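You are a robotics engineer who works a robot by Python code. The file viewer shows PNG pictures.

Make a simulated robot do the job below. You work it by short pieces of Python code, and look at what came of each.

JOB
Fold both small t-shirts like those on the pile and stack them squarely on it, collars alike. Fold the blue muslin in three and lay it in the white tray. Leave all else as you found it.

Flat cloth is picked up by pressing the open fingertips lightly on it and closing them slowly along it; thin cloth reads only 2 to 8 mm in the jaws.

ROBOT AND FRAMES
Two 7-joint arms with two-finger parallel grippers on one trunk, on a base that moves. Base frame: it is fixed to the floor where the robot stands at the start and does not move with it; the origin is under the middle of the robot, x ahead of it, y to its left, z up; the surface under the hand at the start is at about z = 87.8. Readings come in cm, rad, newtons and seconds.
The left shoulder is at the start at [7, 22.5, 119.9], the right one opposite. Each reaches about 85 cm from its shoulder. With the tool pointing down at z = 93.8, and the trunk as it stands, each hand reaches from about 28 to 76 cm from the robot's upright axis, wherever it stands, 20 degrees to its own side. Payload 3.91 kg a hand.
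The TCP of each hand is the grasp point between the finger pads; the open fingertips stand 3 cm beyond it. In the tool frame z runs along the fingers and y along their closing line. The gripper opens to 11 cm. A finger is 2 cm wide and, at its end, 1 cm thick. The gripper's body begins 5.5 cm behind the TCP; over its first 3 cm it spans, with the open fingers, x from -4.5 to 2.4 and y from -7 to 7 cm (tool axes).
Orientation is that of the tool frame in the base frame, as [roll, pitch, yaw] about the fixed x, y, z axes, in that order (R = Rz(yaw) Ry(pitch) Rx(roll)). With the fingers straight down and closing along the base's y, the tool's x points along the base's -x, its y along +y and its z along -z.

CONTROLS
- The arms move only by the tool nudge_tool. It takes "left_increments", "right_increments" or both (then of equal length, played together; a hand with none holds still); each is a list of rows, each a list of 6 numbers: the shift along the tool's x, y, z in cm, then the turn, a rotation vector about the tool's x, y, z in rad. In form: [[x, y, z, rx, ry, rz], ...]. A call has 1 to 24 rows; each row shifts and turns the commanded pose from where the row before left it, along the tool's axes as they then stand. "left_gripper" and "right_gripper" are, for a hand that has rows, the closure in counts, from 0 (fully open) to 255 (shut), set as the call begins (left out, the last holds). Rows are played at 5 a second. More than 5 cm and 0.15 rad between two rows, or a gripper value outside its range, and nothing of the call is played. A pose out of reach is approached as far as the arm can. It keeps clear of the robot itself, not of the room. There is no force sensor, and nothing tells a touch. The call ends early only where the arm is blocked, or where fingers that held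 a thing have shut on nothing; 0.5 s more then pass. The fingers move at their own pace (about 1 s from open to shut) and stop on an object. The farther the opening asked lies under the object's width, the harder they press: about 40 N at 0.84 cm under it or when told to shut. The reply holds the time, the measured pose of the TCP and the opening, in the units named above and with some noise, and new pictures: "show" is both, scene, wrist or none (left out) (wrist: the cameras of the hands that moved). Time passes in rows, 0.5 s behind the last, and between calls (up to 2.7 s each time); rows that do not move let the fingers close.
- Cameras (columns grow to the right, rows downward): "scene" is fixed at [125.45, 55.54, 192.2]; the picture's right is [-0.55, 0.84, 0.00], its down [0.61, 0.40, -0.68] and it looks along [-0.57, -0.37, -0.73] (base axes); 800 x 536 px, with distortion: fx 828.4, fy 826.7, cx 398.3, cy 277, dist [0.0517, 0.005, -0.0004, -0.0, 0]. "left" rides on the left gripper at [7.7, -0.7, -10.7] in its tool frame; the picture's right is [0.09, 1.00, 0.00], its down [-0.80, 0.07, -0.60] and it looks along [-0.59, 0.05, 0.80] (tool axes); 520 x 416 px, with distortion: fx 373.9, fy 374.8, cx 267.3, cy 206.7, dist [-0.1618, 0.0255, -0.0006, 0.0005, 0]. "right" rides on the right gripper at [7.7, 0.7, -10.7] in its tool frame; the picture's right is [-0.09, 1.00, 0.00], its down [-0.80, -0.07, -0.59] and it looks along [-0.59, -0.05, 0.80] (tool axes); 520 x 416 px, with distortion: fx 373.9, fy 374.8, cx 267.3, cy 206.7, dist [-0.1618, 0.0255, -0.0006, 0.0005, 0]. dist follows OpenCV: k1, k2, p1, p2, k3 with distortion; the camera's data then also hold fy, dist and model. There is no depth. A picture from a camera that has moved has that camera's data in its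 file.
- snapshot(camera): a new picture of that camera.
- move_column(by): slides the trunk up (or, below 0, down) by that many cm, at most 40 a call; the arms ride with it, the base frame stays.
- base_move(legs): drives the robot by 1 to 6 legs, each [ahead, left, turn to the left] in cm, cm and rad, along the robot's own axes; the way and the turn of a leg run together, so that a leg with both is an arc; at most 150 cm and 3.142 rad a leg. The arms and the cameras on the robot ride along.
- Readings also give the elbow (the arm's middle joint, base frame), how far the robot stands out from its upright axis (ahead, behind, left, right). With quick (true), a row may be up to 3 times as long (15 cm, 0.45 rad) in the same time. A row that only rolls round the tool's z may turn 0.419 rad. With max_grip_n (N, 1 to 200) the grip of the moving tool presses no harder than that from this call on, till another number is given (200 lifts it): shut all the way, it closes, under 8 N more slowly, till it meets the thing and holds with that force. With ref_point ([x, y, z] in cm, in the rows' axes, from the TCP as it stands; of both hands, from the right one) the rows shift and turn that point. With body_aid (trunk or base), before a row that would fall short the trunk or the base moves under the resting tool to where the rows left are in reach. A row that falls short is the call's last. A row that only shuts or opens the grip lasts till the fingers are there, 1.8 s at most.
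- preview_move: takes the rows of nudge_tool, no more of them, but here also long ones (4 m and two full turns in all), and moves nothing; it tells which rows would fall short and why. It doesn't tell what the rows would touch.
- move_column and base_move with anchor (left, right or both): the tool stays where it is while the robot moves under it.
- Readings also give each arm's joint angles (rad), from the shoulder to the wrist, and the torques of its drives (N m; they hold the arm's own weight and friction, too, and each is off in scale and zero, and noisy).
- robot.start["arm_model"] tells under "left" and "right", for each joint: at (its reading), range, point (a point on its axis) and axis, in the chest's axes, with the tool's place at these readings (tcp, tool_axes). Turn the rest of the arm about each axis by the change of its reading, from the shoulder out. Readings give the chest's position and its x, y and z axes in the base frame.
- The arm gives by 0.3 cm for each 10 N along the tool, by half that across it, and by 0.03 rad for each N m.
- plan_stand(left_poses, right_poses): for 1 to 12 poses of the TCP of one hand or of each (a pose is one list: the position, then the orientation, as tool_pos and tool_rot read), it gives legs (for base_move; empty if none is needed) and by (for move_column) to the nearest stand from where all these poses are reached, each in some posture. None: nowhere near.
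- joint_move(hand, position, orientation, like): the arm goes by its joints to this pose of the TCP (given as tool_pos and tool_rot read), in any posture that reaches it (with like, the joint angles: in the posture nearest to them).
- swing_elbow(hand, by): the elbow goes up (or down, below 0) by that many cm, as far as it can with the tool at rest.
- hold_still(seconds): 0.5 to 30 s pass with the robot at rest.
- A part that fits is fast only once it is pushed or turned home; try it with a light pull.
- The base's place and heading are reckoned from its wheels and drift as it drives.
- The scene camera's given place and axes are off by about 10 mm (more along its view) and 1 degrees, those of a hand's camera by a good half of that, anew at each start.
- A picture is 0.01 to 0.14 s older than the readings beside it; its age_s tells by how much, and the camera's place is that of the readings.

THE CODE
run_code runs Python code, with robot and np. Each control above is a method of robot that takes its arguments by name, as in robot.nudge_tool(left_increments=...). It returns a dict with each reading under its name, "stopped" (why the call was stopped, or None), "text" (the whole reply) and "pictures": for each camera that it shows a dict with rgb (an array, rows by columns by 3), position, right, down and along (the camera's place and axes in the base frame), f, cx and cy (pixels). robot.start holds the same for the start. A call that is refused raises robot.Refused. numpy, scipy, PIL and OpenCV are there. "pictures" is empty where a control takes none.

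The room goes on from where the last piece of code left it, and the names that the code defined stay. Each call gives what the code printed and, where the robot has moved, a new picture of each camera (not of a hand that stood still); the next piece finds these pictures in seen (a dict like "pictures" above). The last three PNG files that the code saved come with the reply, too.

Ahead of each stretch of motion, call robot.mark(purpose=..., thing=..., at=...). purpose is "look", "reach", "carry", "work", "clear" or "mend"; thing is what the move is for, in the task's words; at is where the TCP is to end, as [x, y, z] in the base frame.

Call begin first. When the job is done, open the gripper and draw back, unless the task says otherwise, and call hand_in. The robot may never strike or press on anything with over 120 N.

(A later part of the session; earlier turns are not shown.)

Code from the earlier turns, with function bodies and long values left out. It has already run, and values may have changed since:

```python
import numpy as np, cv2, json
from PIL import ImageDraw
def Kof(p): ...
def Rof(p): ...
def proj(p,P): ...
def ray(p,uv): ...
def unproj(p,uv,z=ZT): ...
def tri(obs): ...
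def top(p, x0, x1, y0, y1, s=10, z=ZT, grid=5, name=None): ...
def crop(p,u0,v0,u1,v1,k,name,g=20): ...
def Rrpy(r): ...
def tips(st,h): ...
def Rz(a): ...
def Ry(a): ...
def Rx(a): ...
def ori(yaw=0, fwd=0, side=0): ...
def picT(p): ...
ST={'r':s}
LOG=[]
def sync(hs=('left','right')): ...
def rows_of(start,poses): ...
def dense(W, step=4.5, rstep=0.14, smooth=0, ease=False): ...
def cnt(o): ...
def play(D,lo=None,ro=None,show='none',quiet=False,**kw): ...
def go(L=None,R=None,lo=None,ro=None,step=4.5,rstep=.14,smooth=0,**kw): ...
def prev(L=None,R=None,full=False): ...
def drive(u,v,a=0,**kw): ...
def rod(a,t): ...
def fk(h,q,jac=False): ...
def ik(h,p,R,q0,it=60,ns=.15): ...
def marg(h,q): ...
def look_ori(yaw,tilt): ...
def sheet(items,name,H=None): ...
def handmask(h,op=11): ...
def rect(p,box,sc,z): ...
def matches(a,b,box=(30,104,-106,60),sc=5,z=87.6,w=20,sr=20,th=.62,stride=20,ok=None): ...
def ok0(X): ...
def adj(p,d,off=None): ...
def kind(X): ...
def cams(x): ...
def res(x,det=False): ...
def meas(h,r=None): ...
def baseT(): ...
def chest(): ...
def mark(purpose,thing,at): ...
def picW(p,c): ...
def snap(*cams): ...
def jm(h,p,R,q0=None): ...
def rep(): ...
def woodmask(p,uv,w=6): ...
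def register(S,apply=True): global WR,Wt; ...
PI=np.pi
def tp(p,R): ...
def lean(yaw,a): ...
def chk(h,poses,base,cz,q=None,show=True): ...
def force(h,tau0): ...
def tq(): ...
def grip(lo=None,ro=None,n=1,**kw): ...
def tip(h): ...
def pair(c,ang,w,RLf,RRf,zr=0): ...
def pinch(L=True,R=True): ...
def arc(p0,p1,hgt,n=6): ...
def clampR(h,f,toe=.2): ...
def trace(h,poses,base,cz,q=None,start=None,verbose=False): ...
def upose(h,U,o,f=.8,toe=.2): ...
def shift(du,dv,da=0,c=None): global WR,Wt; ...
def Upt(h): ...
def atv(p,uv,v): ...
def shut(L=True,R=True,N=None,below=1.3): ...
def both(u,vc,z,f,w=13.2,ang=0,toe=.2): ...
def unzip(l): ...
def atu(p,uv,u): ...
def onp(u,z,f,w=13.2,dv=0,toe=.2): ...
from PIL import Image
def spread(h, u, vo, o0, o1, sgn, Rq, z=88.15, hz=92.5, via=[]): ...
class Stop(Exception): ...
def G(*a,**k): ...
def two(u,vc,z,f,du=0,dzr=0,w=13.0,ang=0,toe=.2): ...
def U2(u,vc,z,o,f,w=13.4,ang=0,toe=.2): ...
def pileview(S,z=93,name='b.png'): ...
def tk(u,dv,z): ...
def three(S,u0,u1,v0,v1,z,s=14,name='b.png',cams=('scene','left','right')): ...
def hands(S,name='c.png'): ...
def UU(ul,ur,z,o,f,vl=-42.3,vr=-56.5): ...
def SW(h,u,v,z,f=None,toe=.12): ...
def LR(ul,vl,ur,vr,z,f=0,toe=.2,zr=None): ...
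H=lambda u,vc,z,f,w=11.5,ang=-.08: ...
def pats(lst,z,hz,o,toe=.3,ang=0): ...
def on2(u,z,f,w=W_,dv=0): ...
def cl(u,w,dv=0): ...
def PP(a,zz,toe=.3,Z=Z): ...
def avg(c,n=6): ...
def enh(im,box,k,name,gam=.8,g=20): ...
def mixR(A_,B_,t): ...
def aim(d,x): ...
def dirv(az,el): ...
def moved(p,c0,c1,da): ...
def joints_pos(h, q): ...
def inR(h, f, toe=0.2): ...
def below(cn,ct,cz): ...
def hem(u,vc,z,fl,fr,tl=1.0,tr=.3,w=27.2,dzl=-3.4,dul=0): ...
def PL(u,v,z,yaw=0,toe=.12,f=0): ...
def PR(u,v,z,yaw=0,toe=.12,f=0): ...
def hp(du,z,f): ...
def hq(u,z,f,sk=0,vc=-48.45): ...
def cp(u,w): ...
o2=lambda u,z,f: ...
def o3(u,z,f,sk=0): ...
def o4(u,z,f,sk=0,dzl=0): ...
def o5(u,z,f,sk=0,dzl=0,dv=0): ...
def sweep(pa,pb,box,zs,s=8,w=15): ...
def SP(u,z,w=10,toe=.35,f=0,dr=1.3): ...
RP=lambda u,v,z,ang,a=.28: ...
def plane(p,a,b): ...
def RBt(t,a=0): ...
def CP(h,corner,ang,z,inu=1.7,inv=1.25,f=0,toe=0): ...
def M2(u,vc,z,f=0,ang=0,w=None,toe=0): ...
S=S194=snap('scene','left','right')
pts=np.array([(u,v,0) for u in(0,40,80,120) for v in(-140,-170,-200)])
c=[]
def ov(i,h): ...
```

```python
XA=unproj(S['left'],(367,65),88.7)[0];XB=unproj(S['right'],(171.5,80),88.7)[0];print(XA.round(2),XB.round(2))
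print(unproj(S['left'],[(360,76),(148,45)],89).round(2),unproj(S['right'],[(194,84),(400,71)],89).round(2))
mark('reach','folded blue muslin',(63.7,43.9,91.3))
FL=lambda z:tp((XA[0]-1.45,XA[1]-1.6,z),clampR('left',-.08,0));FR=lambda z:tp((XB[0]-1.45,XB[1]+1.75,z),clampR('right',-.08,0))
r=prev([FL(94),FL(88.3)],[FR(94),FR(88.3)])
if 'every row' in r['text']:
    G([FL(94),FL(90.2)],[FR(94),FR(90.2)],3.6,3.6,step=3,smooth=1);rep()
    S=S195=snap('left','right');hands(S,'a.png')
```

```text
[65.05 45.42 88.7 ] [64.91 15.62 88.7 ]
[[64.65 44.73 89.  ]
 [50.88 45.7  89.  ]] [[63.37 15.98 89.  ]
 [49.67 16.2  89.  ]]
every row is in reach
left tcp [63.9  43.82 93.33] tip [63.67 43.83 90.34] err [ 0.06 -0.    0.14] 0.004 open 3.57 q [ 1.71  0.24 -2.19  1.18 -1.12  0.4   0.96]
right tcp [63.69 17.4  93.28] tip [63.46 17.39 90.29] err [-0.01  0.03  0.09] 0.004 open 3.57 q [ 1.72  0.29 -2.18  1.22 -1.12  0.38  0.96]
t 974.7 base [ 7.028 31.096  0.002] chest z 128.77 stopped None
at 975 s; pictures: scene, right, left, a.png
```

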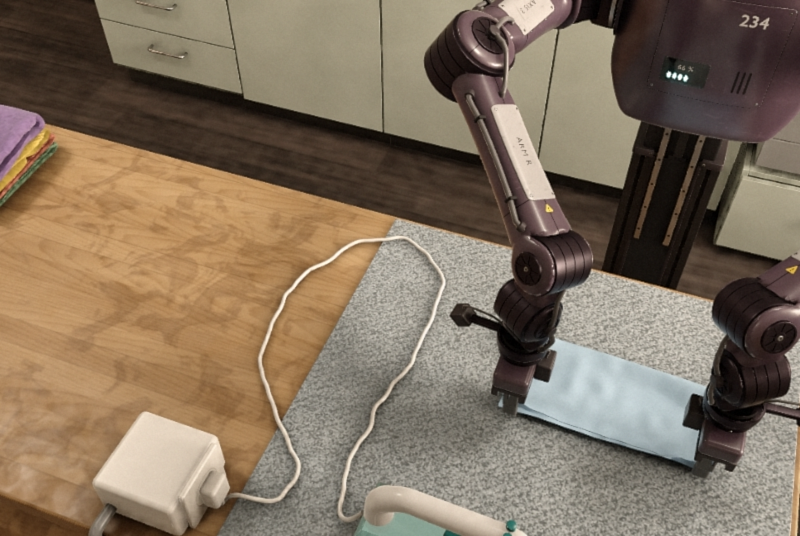

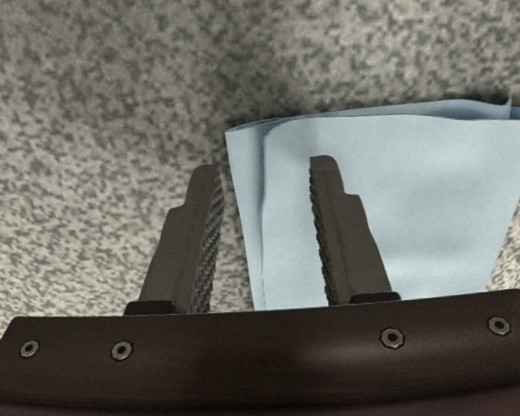

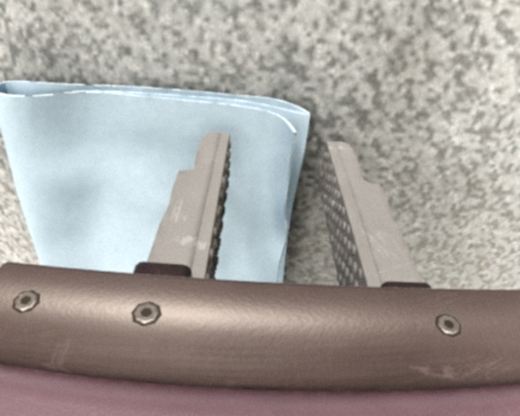

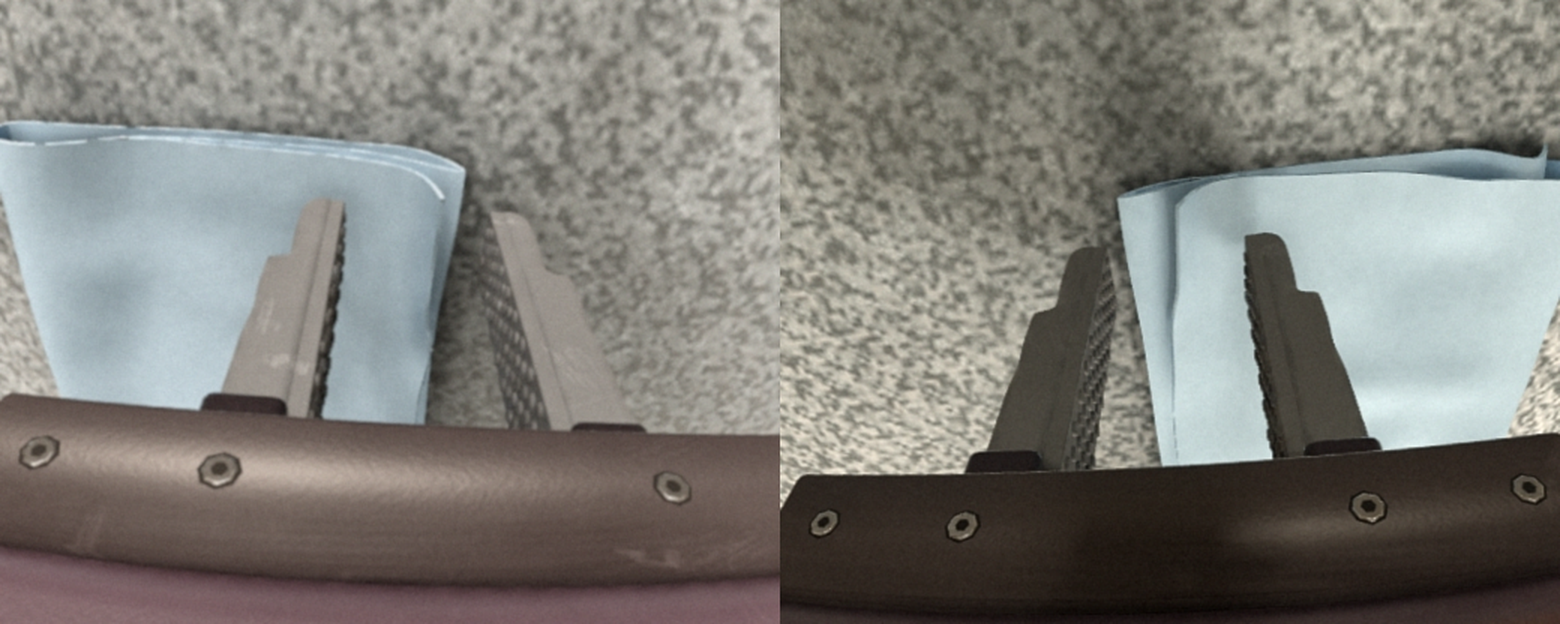

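```python
play({'left':[FL(z) for z in(89.2,88.6,88.28)],'right':[FR(z) for z in(89.2,88.6,88.26)]})
shut(True,True,N=14,below=.9)
S=S196=snap('left','right','scene')
enh(avg('left'),(140,70,380,250),3,'b1.png',gam=1.5);enh(avg('right'),(180,90,420,270),3,'b2.png',gam=1);sheet(['b1.png','b2.png'],'b.png')
```

```text
left tcp [63.85 43.83 91.43] tip [63.62 43.83 88.44] err [0.01 0.   0.16] 0.004 open 3.57 q [ 1.67  0.23 -2.2   1.15 -1.09  0.39  0.96]
right tcp [63.66 17.4  91.38] tip [63.43 17.39 88.39] err [-0.04  0.03  0.13] 0.004 open 3.57 q [ 1.68  0.27 -2.19  1.18 -1.09  0.36  0.95]
t 975.8 base [ 7.038 31.093  0.002] chest z 128.77 stopped None
left tcp [63.86 43.85 91.49] tip [63.61 43.84 88.5 ] err [0.01 0.02 0.22] 0.003 open 0.34 q [ 1.68  0.23 -2.19  1.14 -1.1   0.4   0.95]
right tcp [63.7  17.37 91.42] tip [63.46 17.35 88.43] err [ 0.   -0.    0.17] 0.005 open 0.34 q [ 1.69  0.26 -2.21  1.18 -1.09  0.39  0.96]
t 979.7 base [ 7.028 31.096  0.002] chest z 128.56 stopped None
at 980 s; pictures: scene, right, left, b1.png, b2.png, b.png
```

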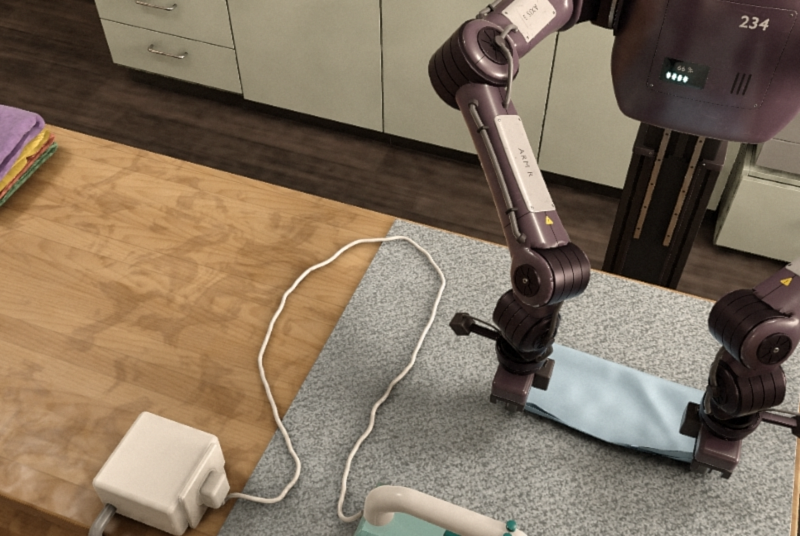

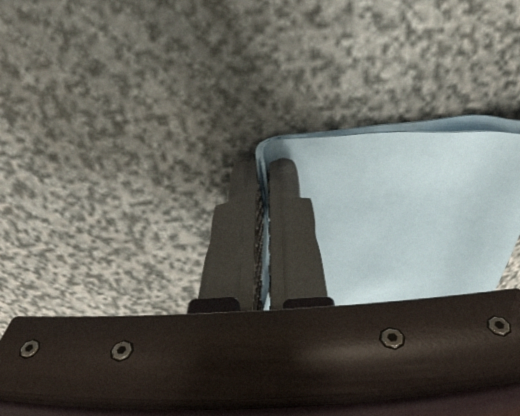

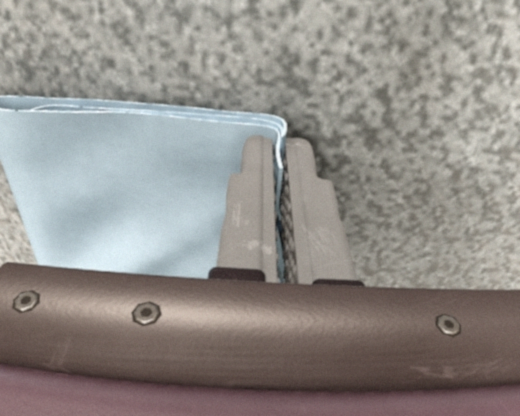

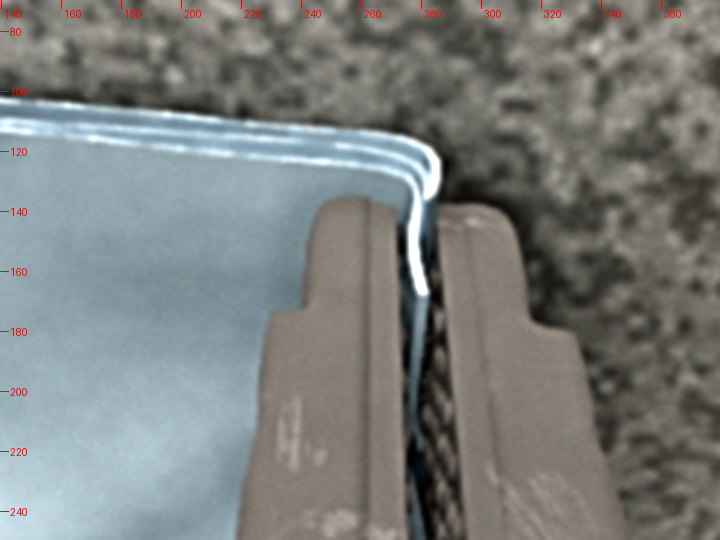

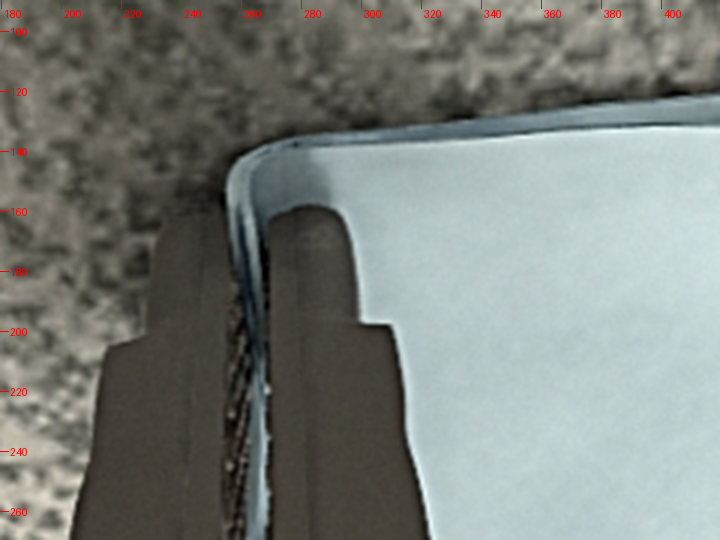

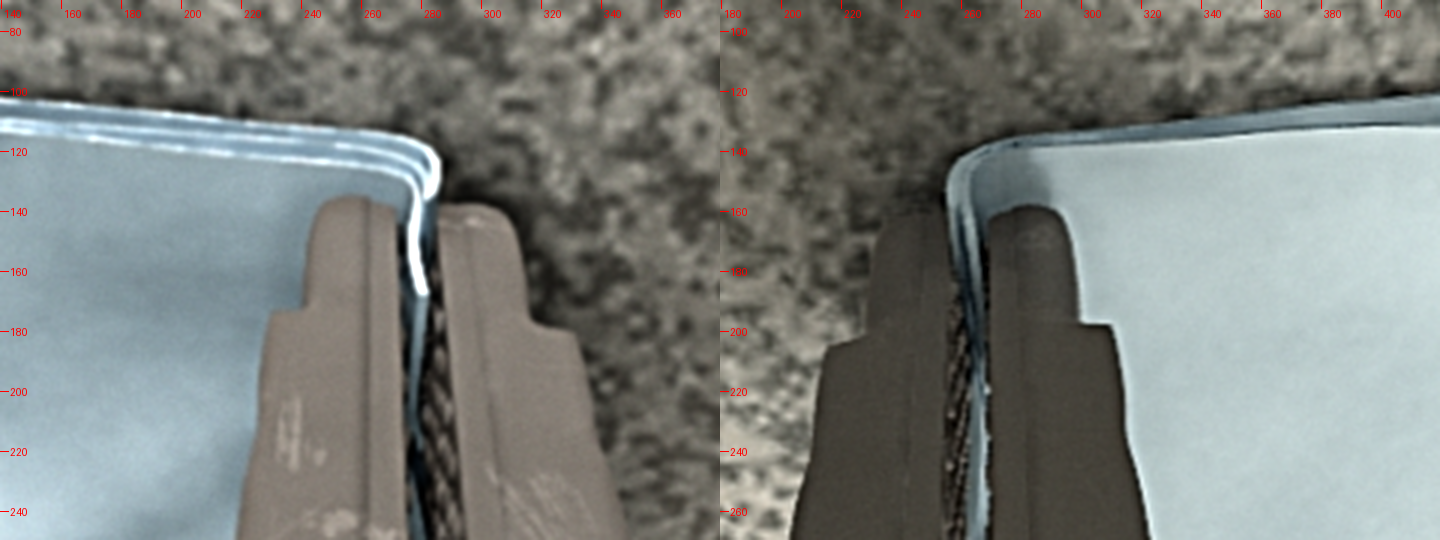

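```python
mark('carry','folded blue muslin (to the white tray)',(68.7,-84.5,92))
WM=26.8
P1=[M2(63.3,30.6,90.5,-.08,w=26.5),M2(61,30.6,96,-.05,w=26.7),M2(57,30.8,103,0),M2(53,31,114,0)]
G(*unzip(P1),step=2.5,smooth=1);rep()
S=S197=snap('left','right','scene');enh(avg('scene'),(530,140,800,360),4,'a.png',gam=1);hands(S)
```

```text
left tcp [ 52.84  44.37 117.13] tip [ 52.85  44.37 114.13] err [-0.16 -0.03  0.13] 0.006 open 0.34 q [ 2.4   0.51 -2.13  1.87 -1.26  0.64  1.25]
right tcp [ 52.84  17.62 117.13] tip [ 52.84  17.63 114.13] err [-0.16  0.02  0.13] 0.004 open 0.34 q [ 2.39  0.52 -2.12  1.87 -1.28  0.63  1.25]
t 982.6 base [ 7.028 31.096  0.002] chest z 128.72 stopped None
at 984 s; pictures: scene, right, left, a.png, c.png
```

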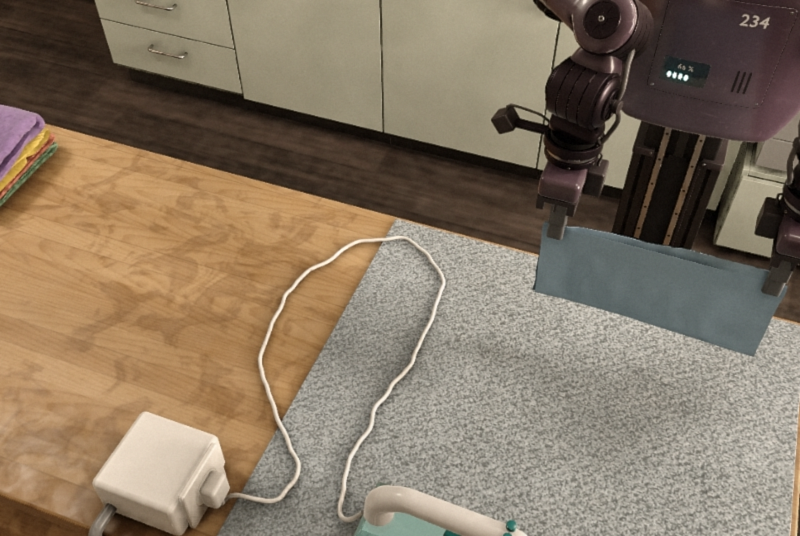

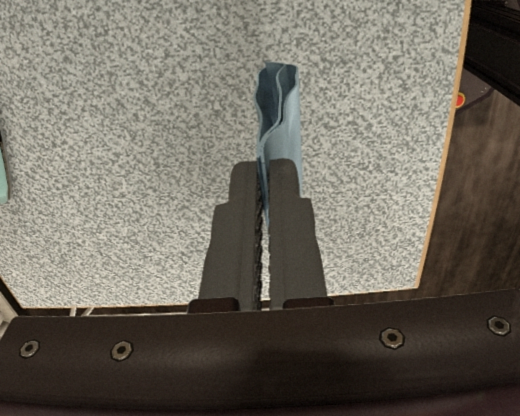

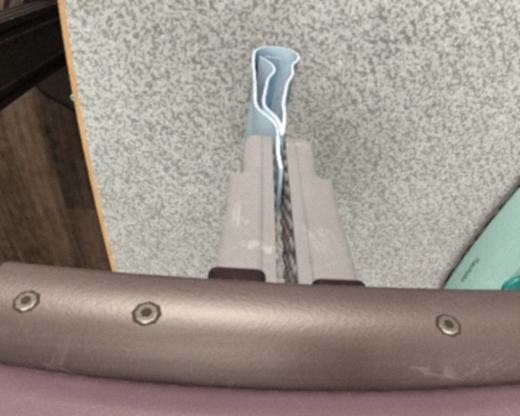

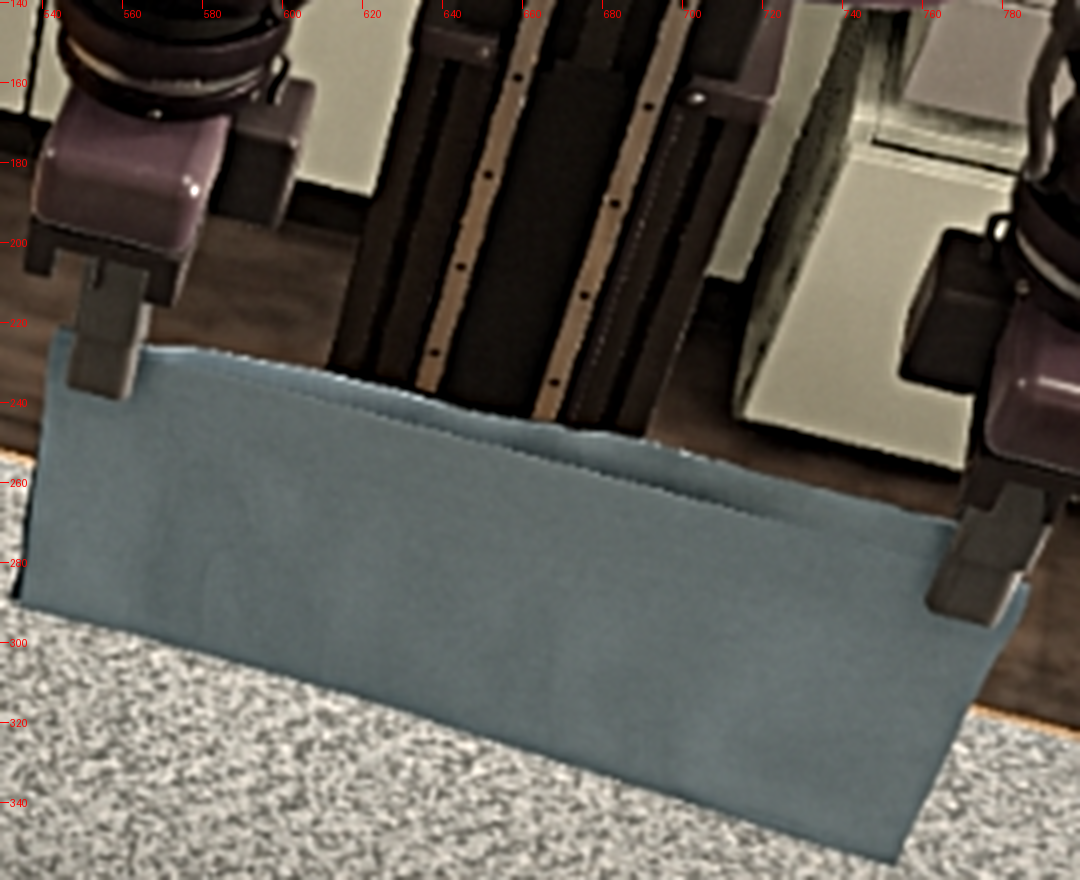

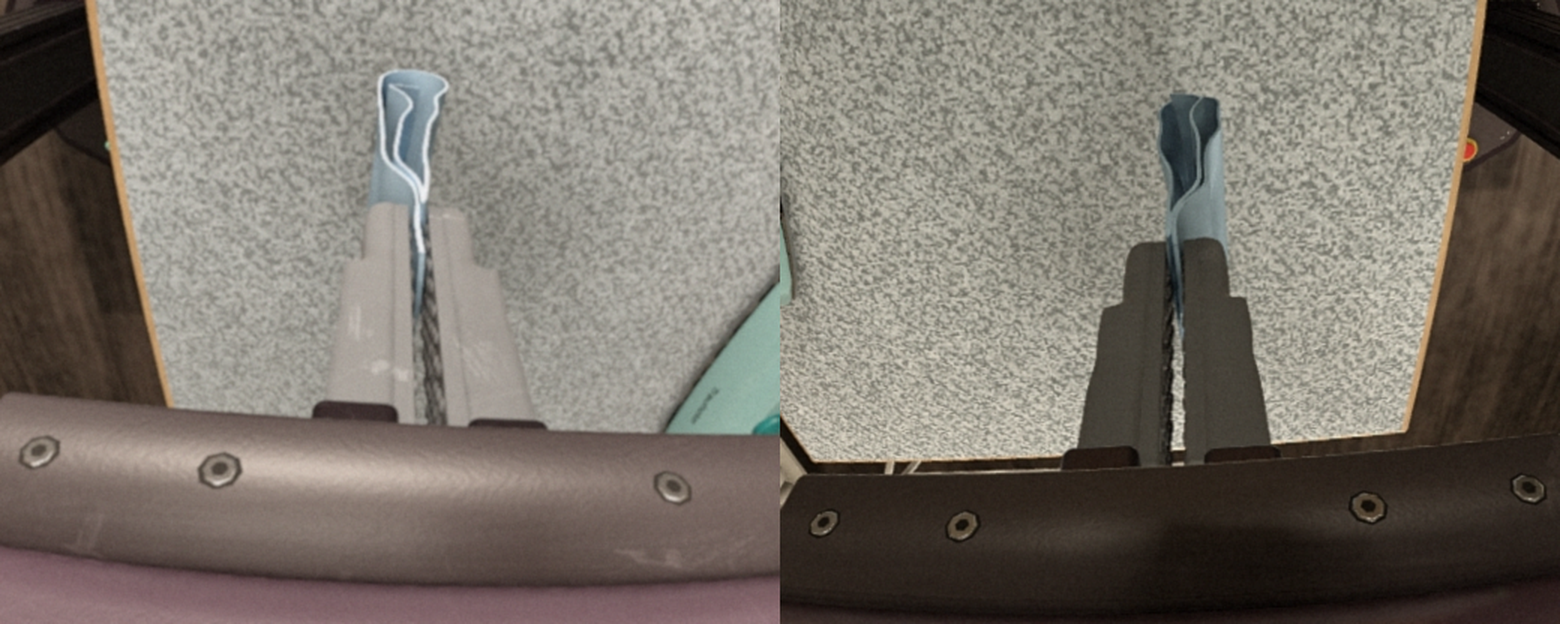

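```python
r=robot.base_move(legs=[[-13,-135.2,0],[0,-60.5,1.569],[0,-51.0,0]]);ST['r']=r;sync();rep()
print([l for l in r['text'].split('\n') if ':' not in l[:24]])
S=S198=snap('left','right','scene');hands(S)
three(S,56,108,-108,-70,88.3,s=14,cams=('left','right'));Image.open('c.png').save('c.png')
```

```text
left tcp [ 71.16 -93.99 117.08] tip [ 71.15 -93.98 114.08] err [0. 0. 0.] 0.0 open 0.34 q [ 2.4   0.51 -2.13  1.87 -1.26  0.64  1.25]
right tcp [ 97.9  -93.54 117.06] tip [ 97.89 -93.55 114.06] err [0. 0. 0.] 0.0 open 0.34 q [ 2.39  0.52 -2.12  1.87 -1.28  0.63  1.25]
t 998.4 base [  84.898 -139.676    1.593] chest z 128.73 stopped None
['trunk travel left (down, up): [-78.2, 15.8]']
at 998 s; pictures: scene, right, left, _right.png, b.png, c.png
```

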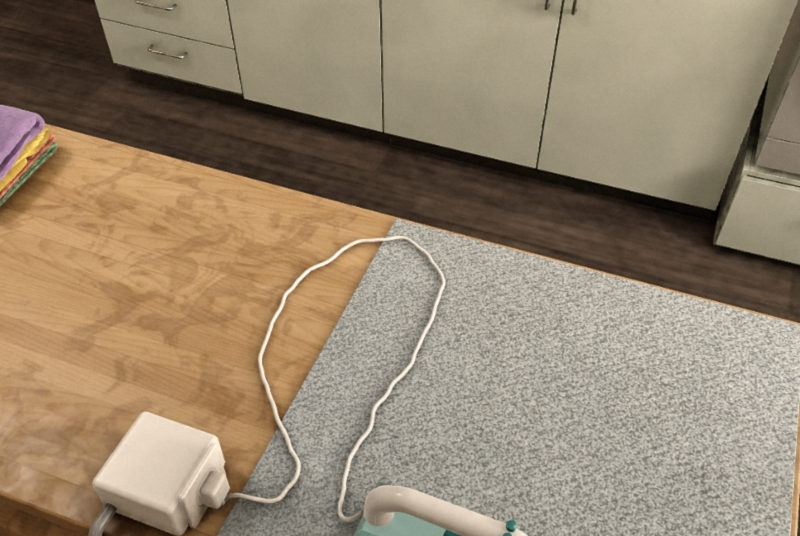

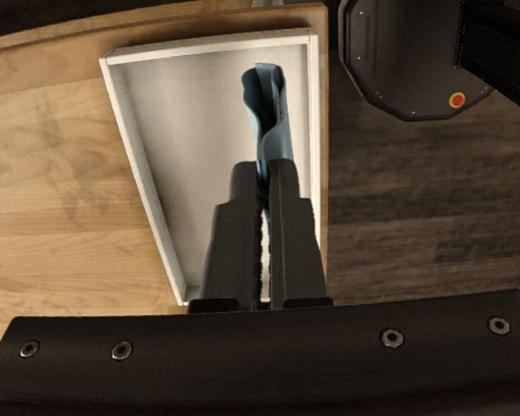

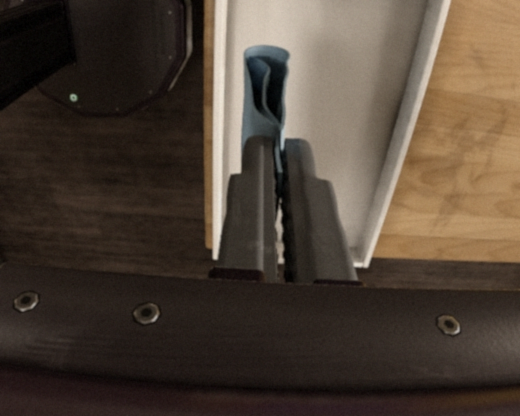

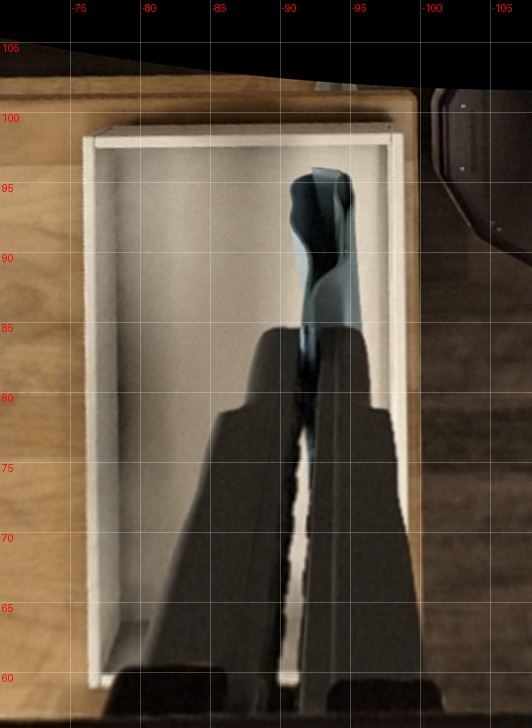

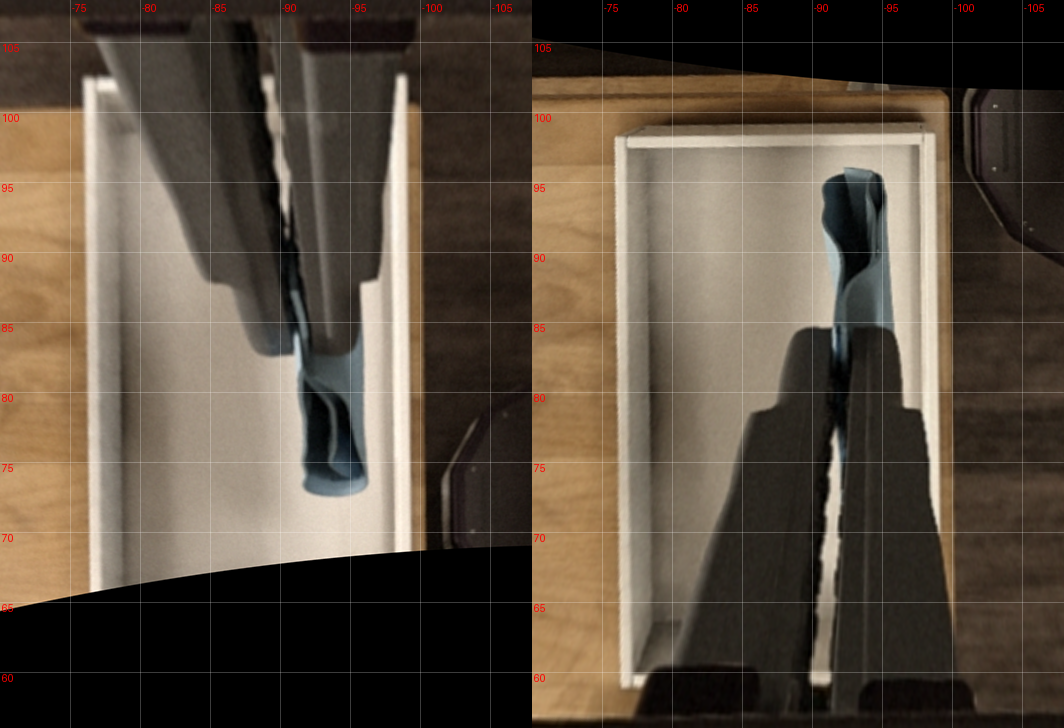

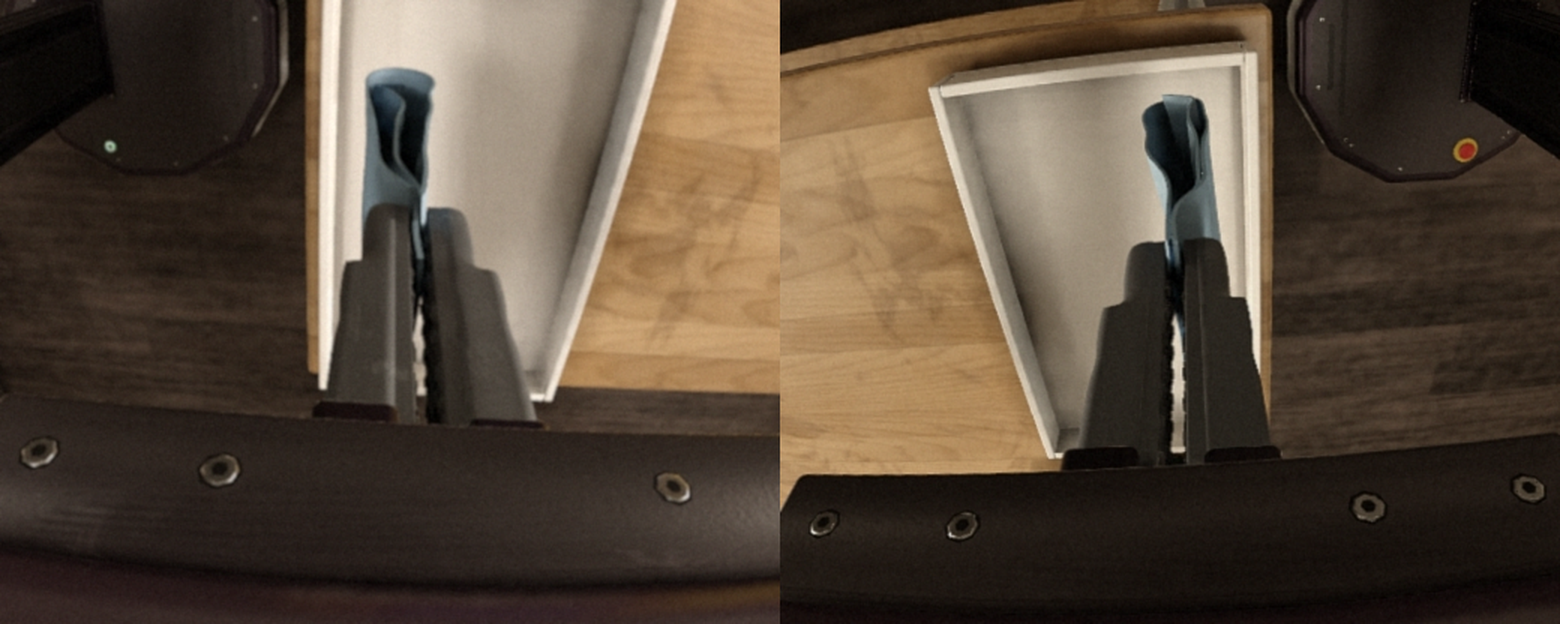

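```python
enh(avg('right'),(85,15,335,320),3,'a.png',gam=1.2)
enh(avg('left'),(195,0,460,290),3,'b.png',gam=1.2)
for n,a,b in [('far-right rim outer',(368,267.5),(99,59.5)),('near-right rim outer',(213,260),(318,35.5))]:
    X,e_=tri([(S['left'],a),(S['right'],b)]);print(n,X.round(2),np.round(e_,2))
```

```text
far-right rim outer [ 98.85 -77.7   91.97] [0.01 0.01]
near-right rim outer [ 99.09 -98.5   92.02] [0.09 0.09]
at 998 s; pictures: a.png, b.png
```

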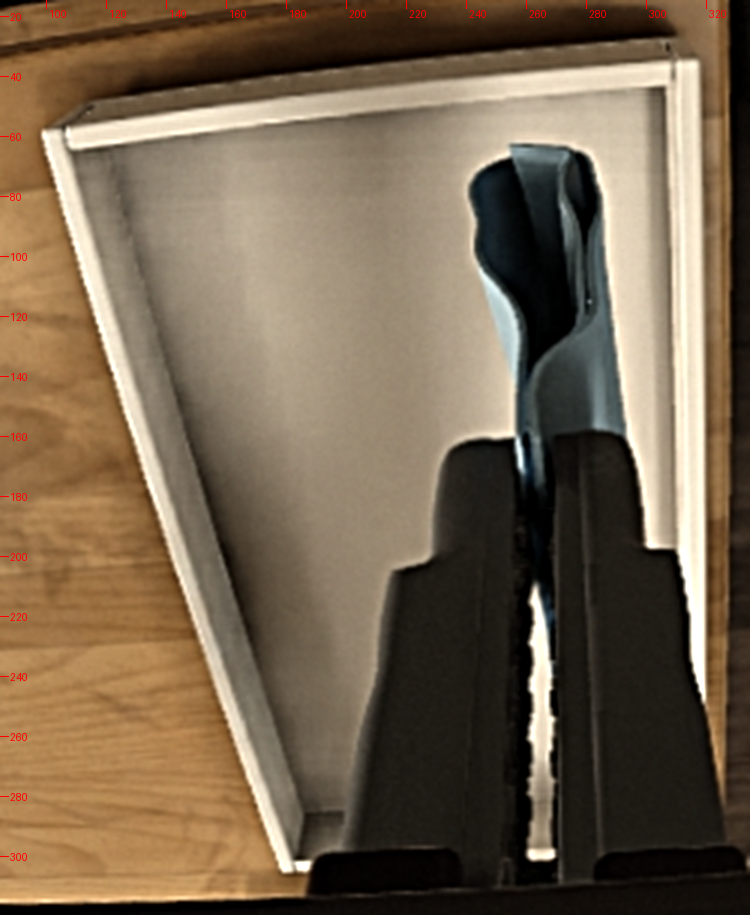

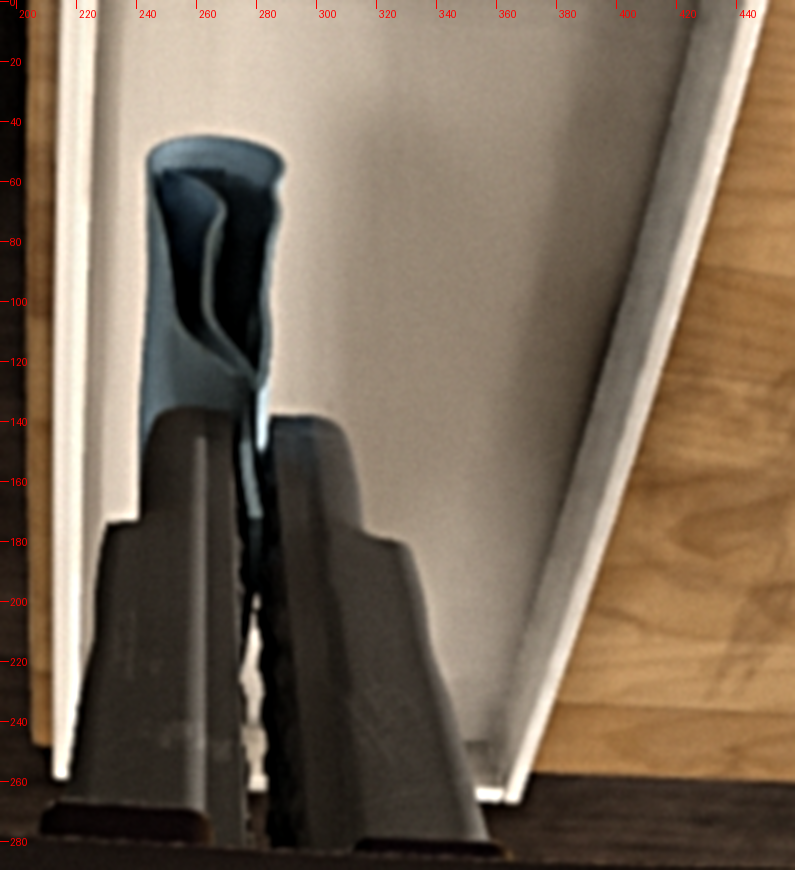

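```python
I_=unproj(S['right'],[(108,65),(309,43),(183,301),(179,305.5)],92.0);print(I_.round(2))
print(unproj(S['left'],[(362,262.5),(226,0),(222,160),(442,0)],92).round(2))
print('floor',atv(S['right'],[(120,64),(160,195),(186,285)],I_[0,1]-.15),atv(S['left'],[(357,246),(398,110),(426,0)],I_[0,1]-.15))
print(atu(S['right'],[(186,285)],I_[2,0]),atu(S['left'],[(357,246)],I_[0,0]))
for n,p,uv in[('L',S['left'],[(245,52),(288,54)]),('R',S['right'],[(241,76),(283,70)])]: print(n,unproj(p,uv,101.8).round(2))
```

```text
[[ 98.22 -78.47  92.  ]
 [ 98.46 -97.59  92.  ]
 [ 64.32 -78.95  92.  ]
 [ 63.32 -78.11  92.  ]]
[[ 97.94 -78.79  92.  ]
 [ 68.14 -98.01  92.  ]
 [ 84.07 -97.77  92.  ]
 [ 65.69 -79.04  92.  ]]
floor [[ 97.58 -78.62  89.4 ]
 [ 80.37 -78.62  87.99]
 [ 63.62 -78.62  88.22]] [[ 98.36 -78.62  88.26]
 [ 78.02 -78.62  87.96]
 [ 66.22 -78.62  87.45]]
[[ 64.32 -78.88  88.86]] [[ 98.22 -78.69  88.43]]
L [[ 70.14 -95.81 101.8 ]
 [ 70.   -92.97 101.8 ]]
R [[ 98.67 -91.98 101.8 ]
 [ 98.87 -94.87 101.8 ]]
at 998 s; pictures: none, as the robot has not moved
```

```python
AN=PI/2+.013;UC=81.3
T2=lambda v,z,f=0,w=None,du=0:M2(UC+du,v,z,f,AN,w)
mark('carry','folded blue muslin (into the white tray)',(67.9,-83,92.5))
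P1=[T2(-94.7,108),T2(-95,104.5)]
P2=[T2(-95.1,102.5),T2(-95.0,101.5),T2(-94.4,100.8),T2(-93.0,100.2,-.03),T2(-90.4,98.9,-.08),T2(-88.1,96.9,-.14),T2(-86.2,94.6,-.2),T2(-84.7,92.1,-.26),T2(-83.8,90.0,-.3)]
r=prev(*unzip(P1+P2))
if 'every row' in r['text']:
    G(*unzip(P1),step=2.2,smooth=1);rep()
    S=S199=snap('left','right');hands(S)
    print(unproj(S['right'],[(300,100)],92))
    three(S,58,104,-104,-72,92,s=14,cams=('left','right'));Image.open('c.png').save('c.png')
```

```text
every row is in reach
left tcp [ 67.83 -95.16 107.44] tip [ 67.84 -95.16 104.44] err [-0.07  0.01 -0.06] 0.004 open 0.34 q [ 2.25  0.62 -2.23  1.99 -1.14  0.39  1.27]
right tcp [ 94.61 -94.83 107.45] tip [ 94.61 -94.84 104.45] err [-0.08 -0.01 -0.05] 0.006 open 0.34 q [ 2.18  0.46 -2.13  1.94 -1.13  0.41  1.42]
t 999.8 base [  84.91  -139.669    1.593] chest z 128.77 stopped None
[[ 93.25229936 -97.24225236  92.        ]]
at 1000 s; pictures: scene, right, left, _right.png, b.png, c.png
```

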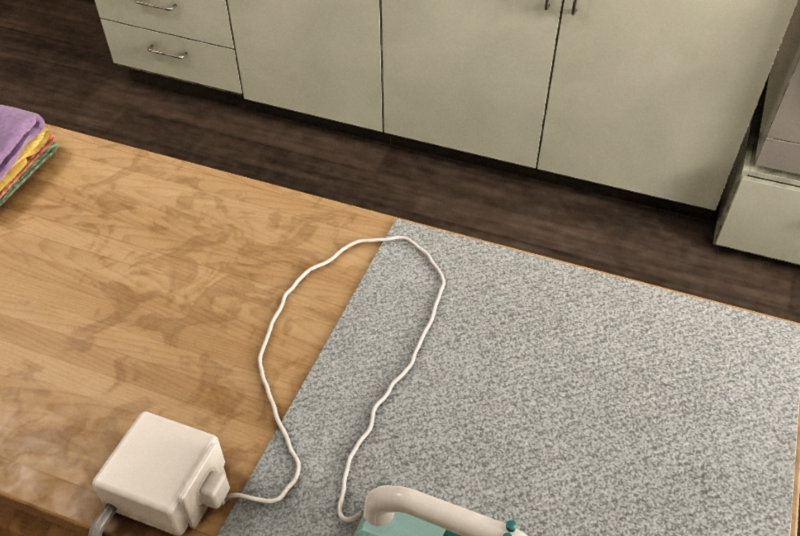

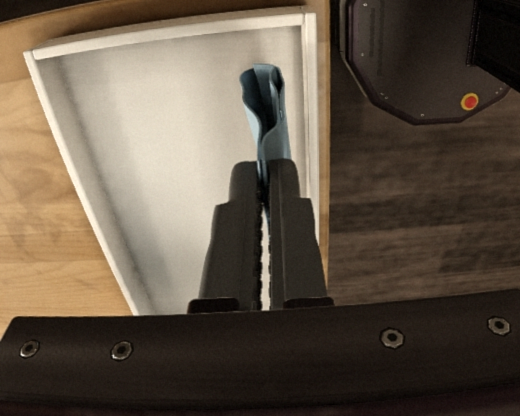

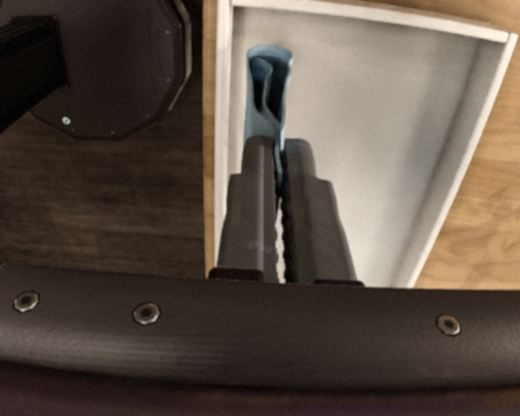

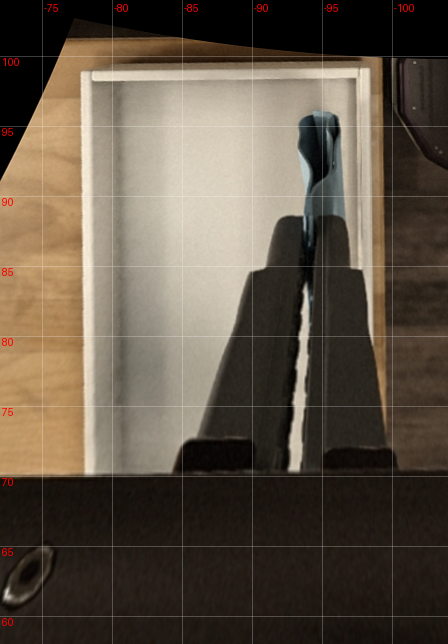

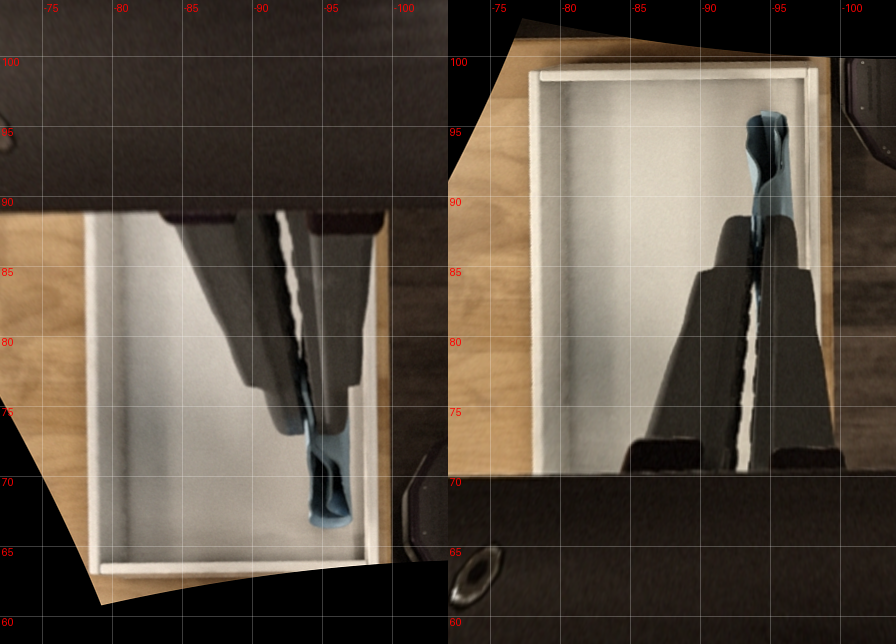

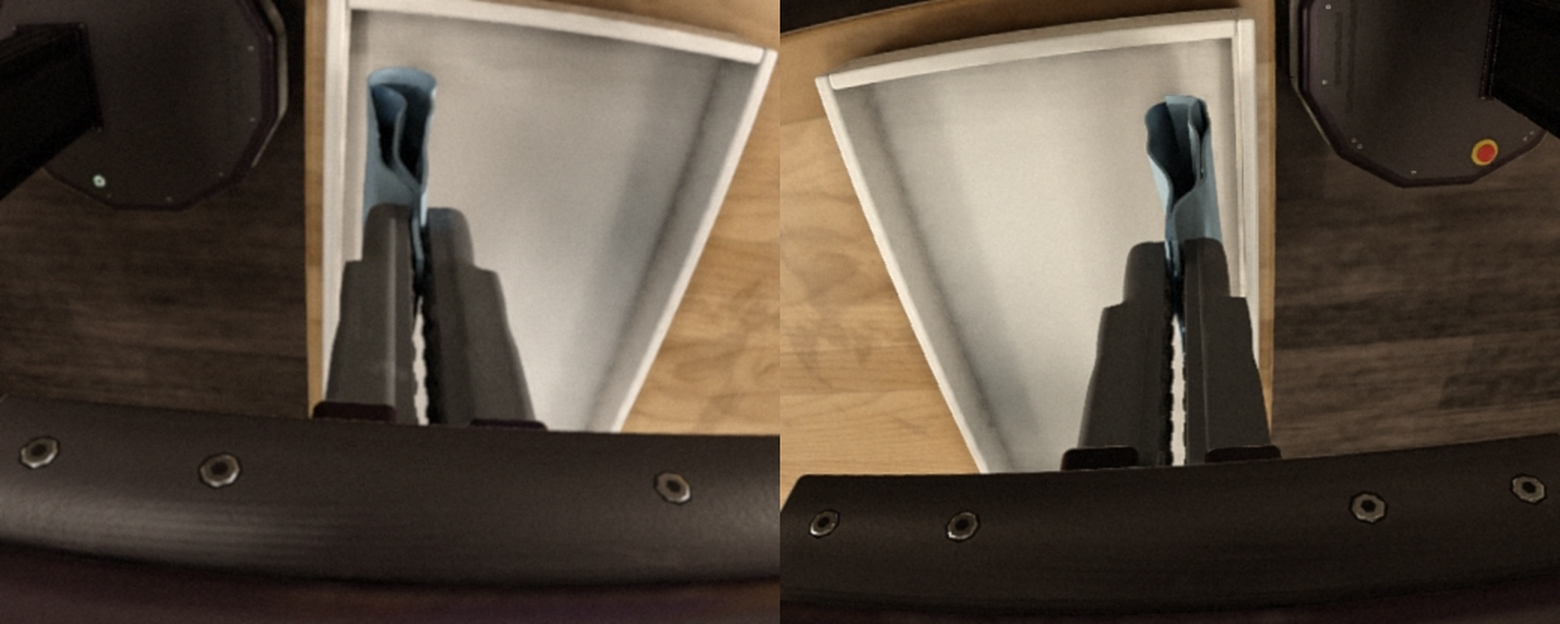

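```python
G(*unzip(P2),step=1.5);rep()
S=S200=snap('left','right');hands(S)
three(S,58,104,-104,-72,89,s=14,cams=('left','right'));Image.open('c.png').save('c.png')
```

```text
left tcp [ 67.88 -82.92  92.88] tip [ 67.9  -83.81  90.01] err [-0.01  0.16  0.01] 0.004 open 0.34 q [ 1.67  0.08 -2.42  0.85 -1.19  0.82  0.74]
right tcp [ 94.6  -82.76  92.83] tip [ 94.61 -83.63  89.96] err [-0.09 -0.02 -0.04] 0.006 open 0.34 q [ 1.66 -0.02 -2.4   0.83 -1.18  0.83  0.86]
t 1005.3 base [  84.908 -139.679    1.593] chest z 128.72 stopped None
at 1005 s; pictures: scene, right, left, _right.png, b.png, c.png
```

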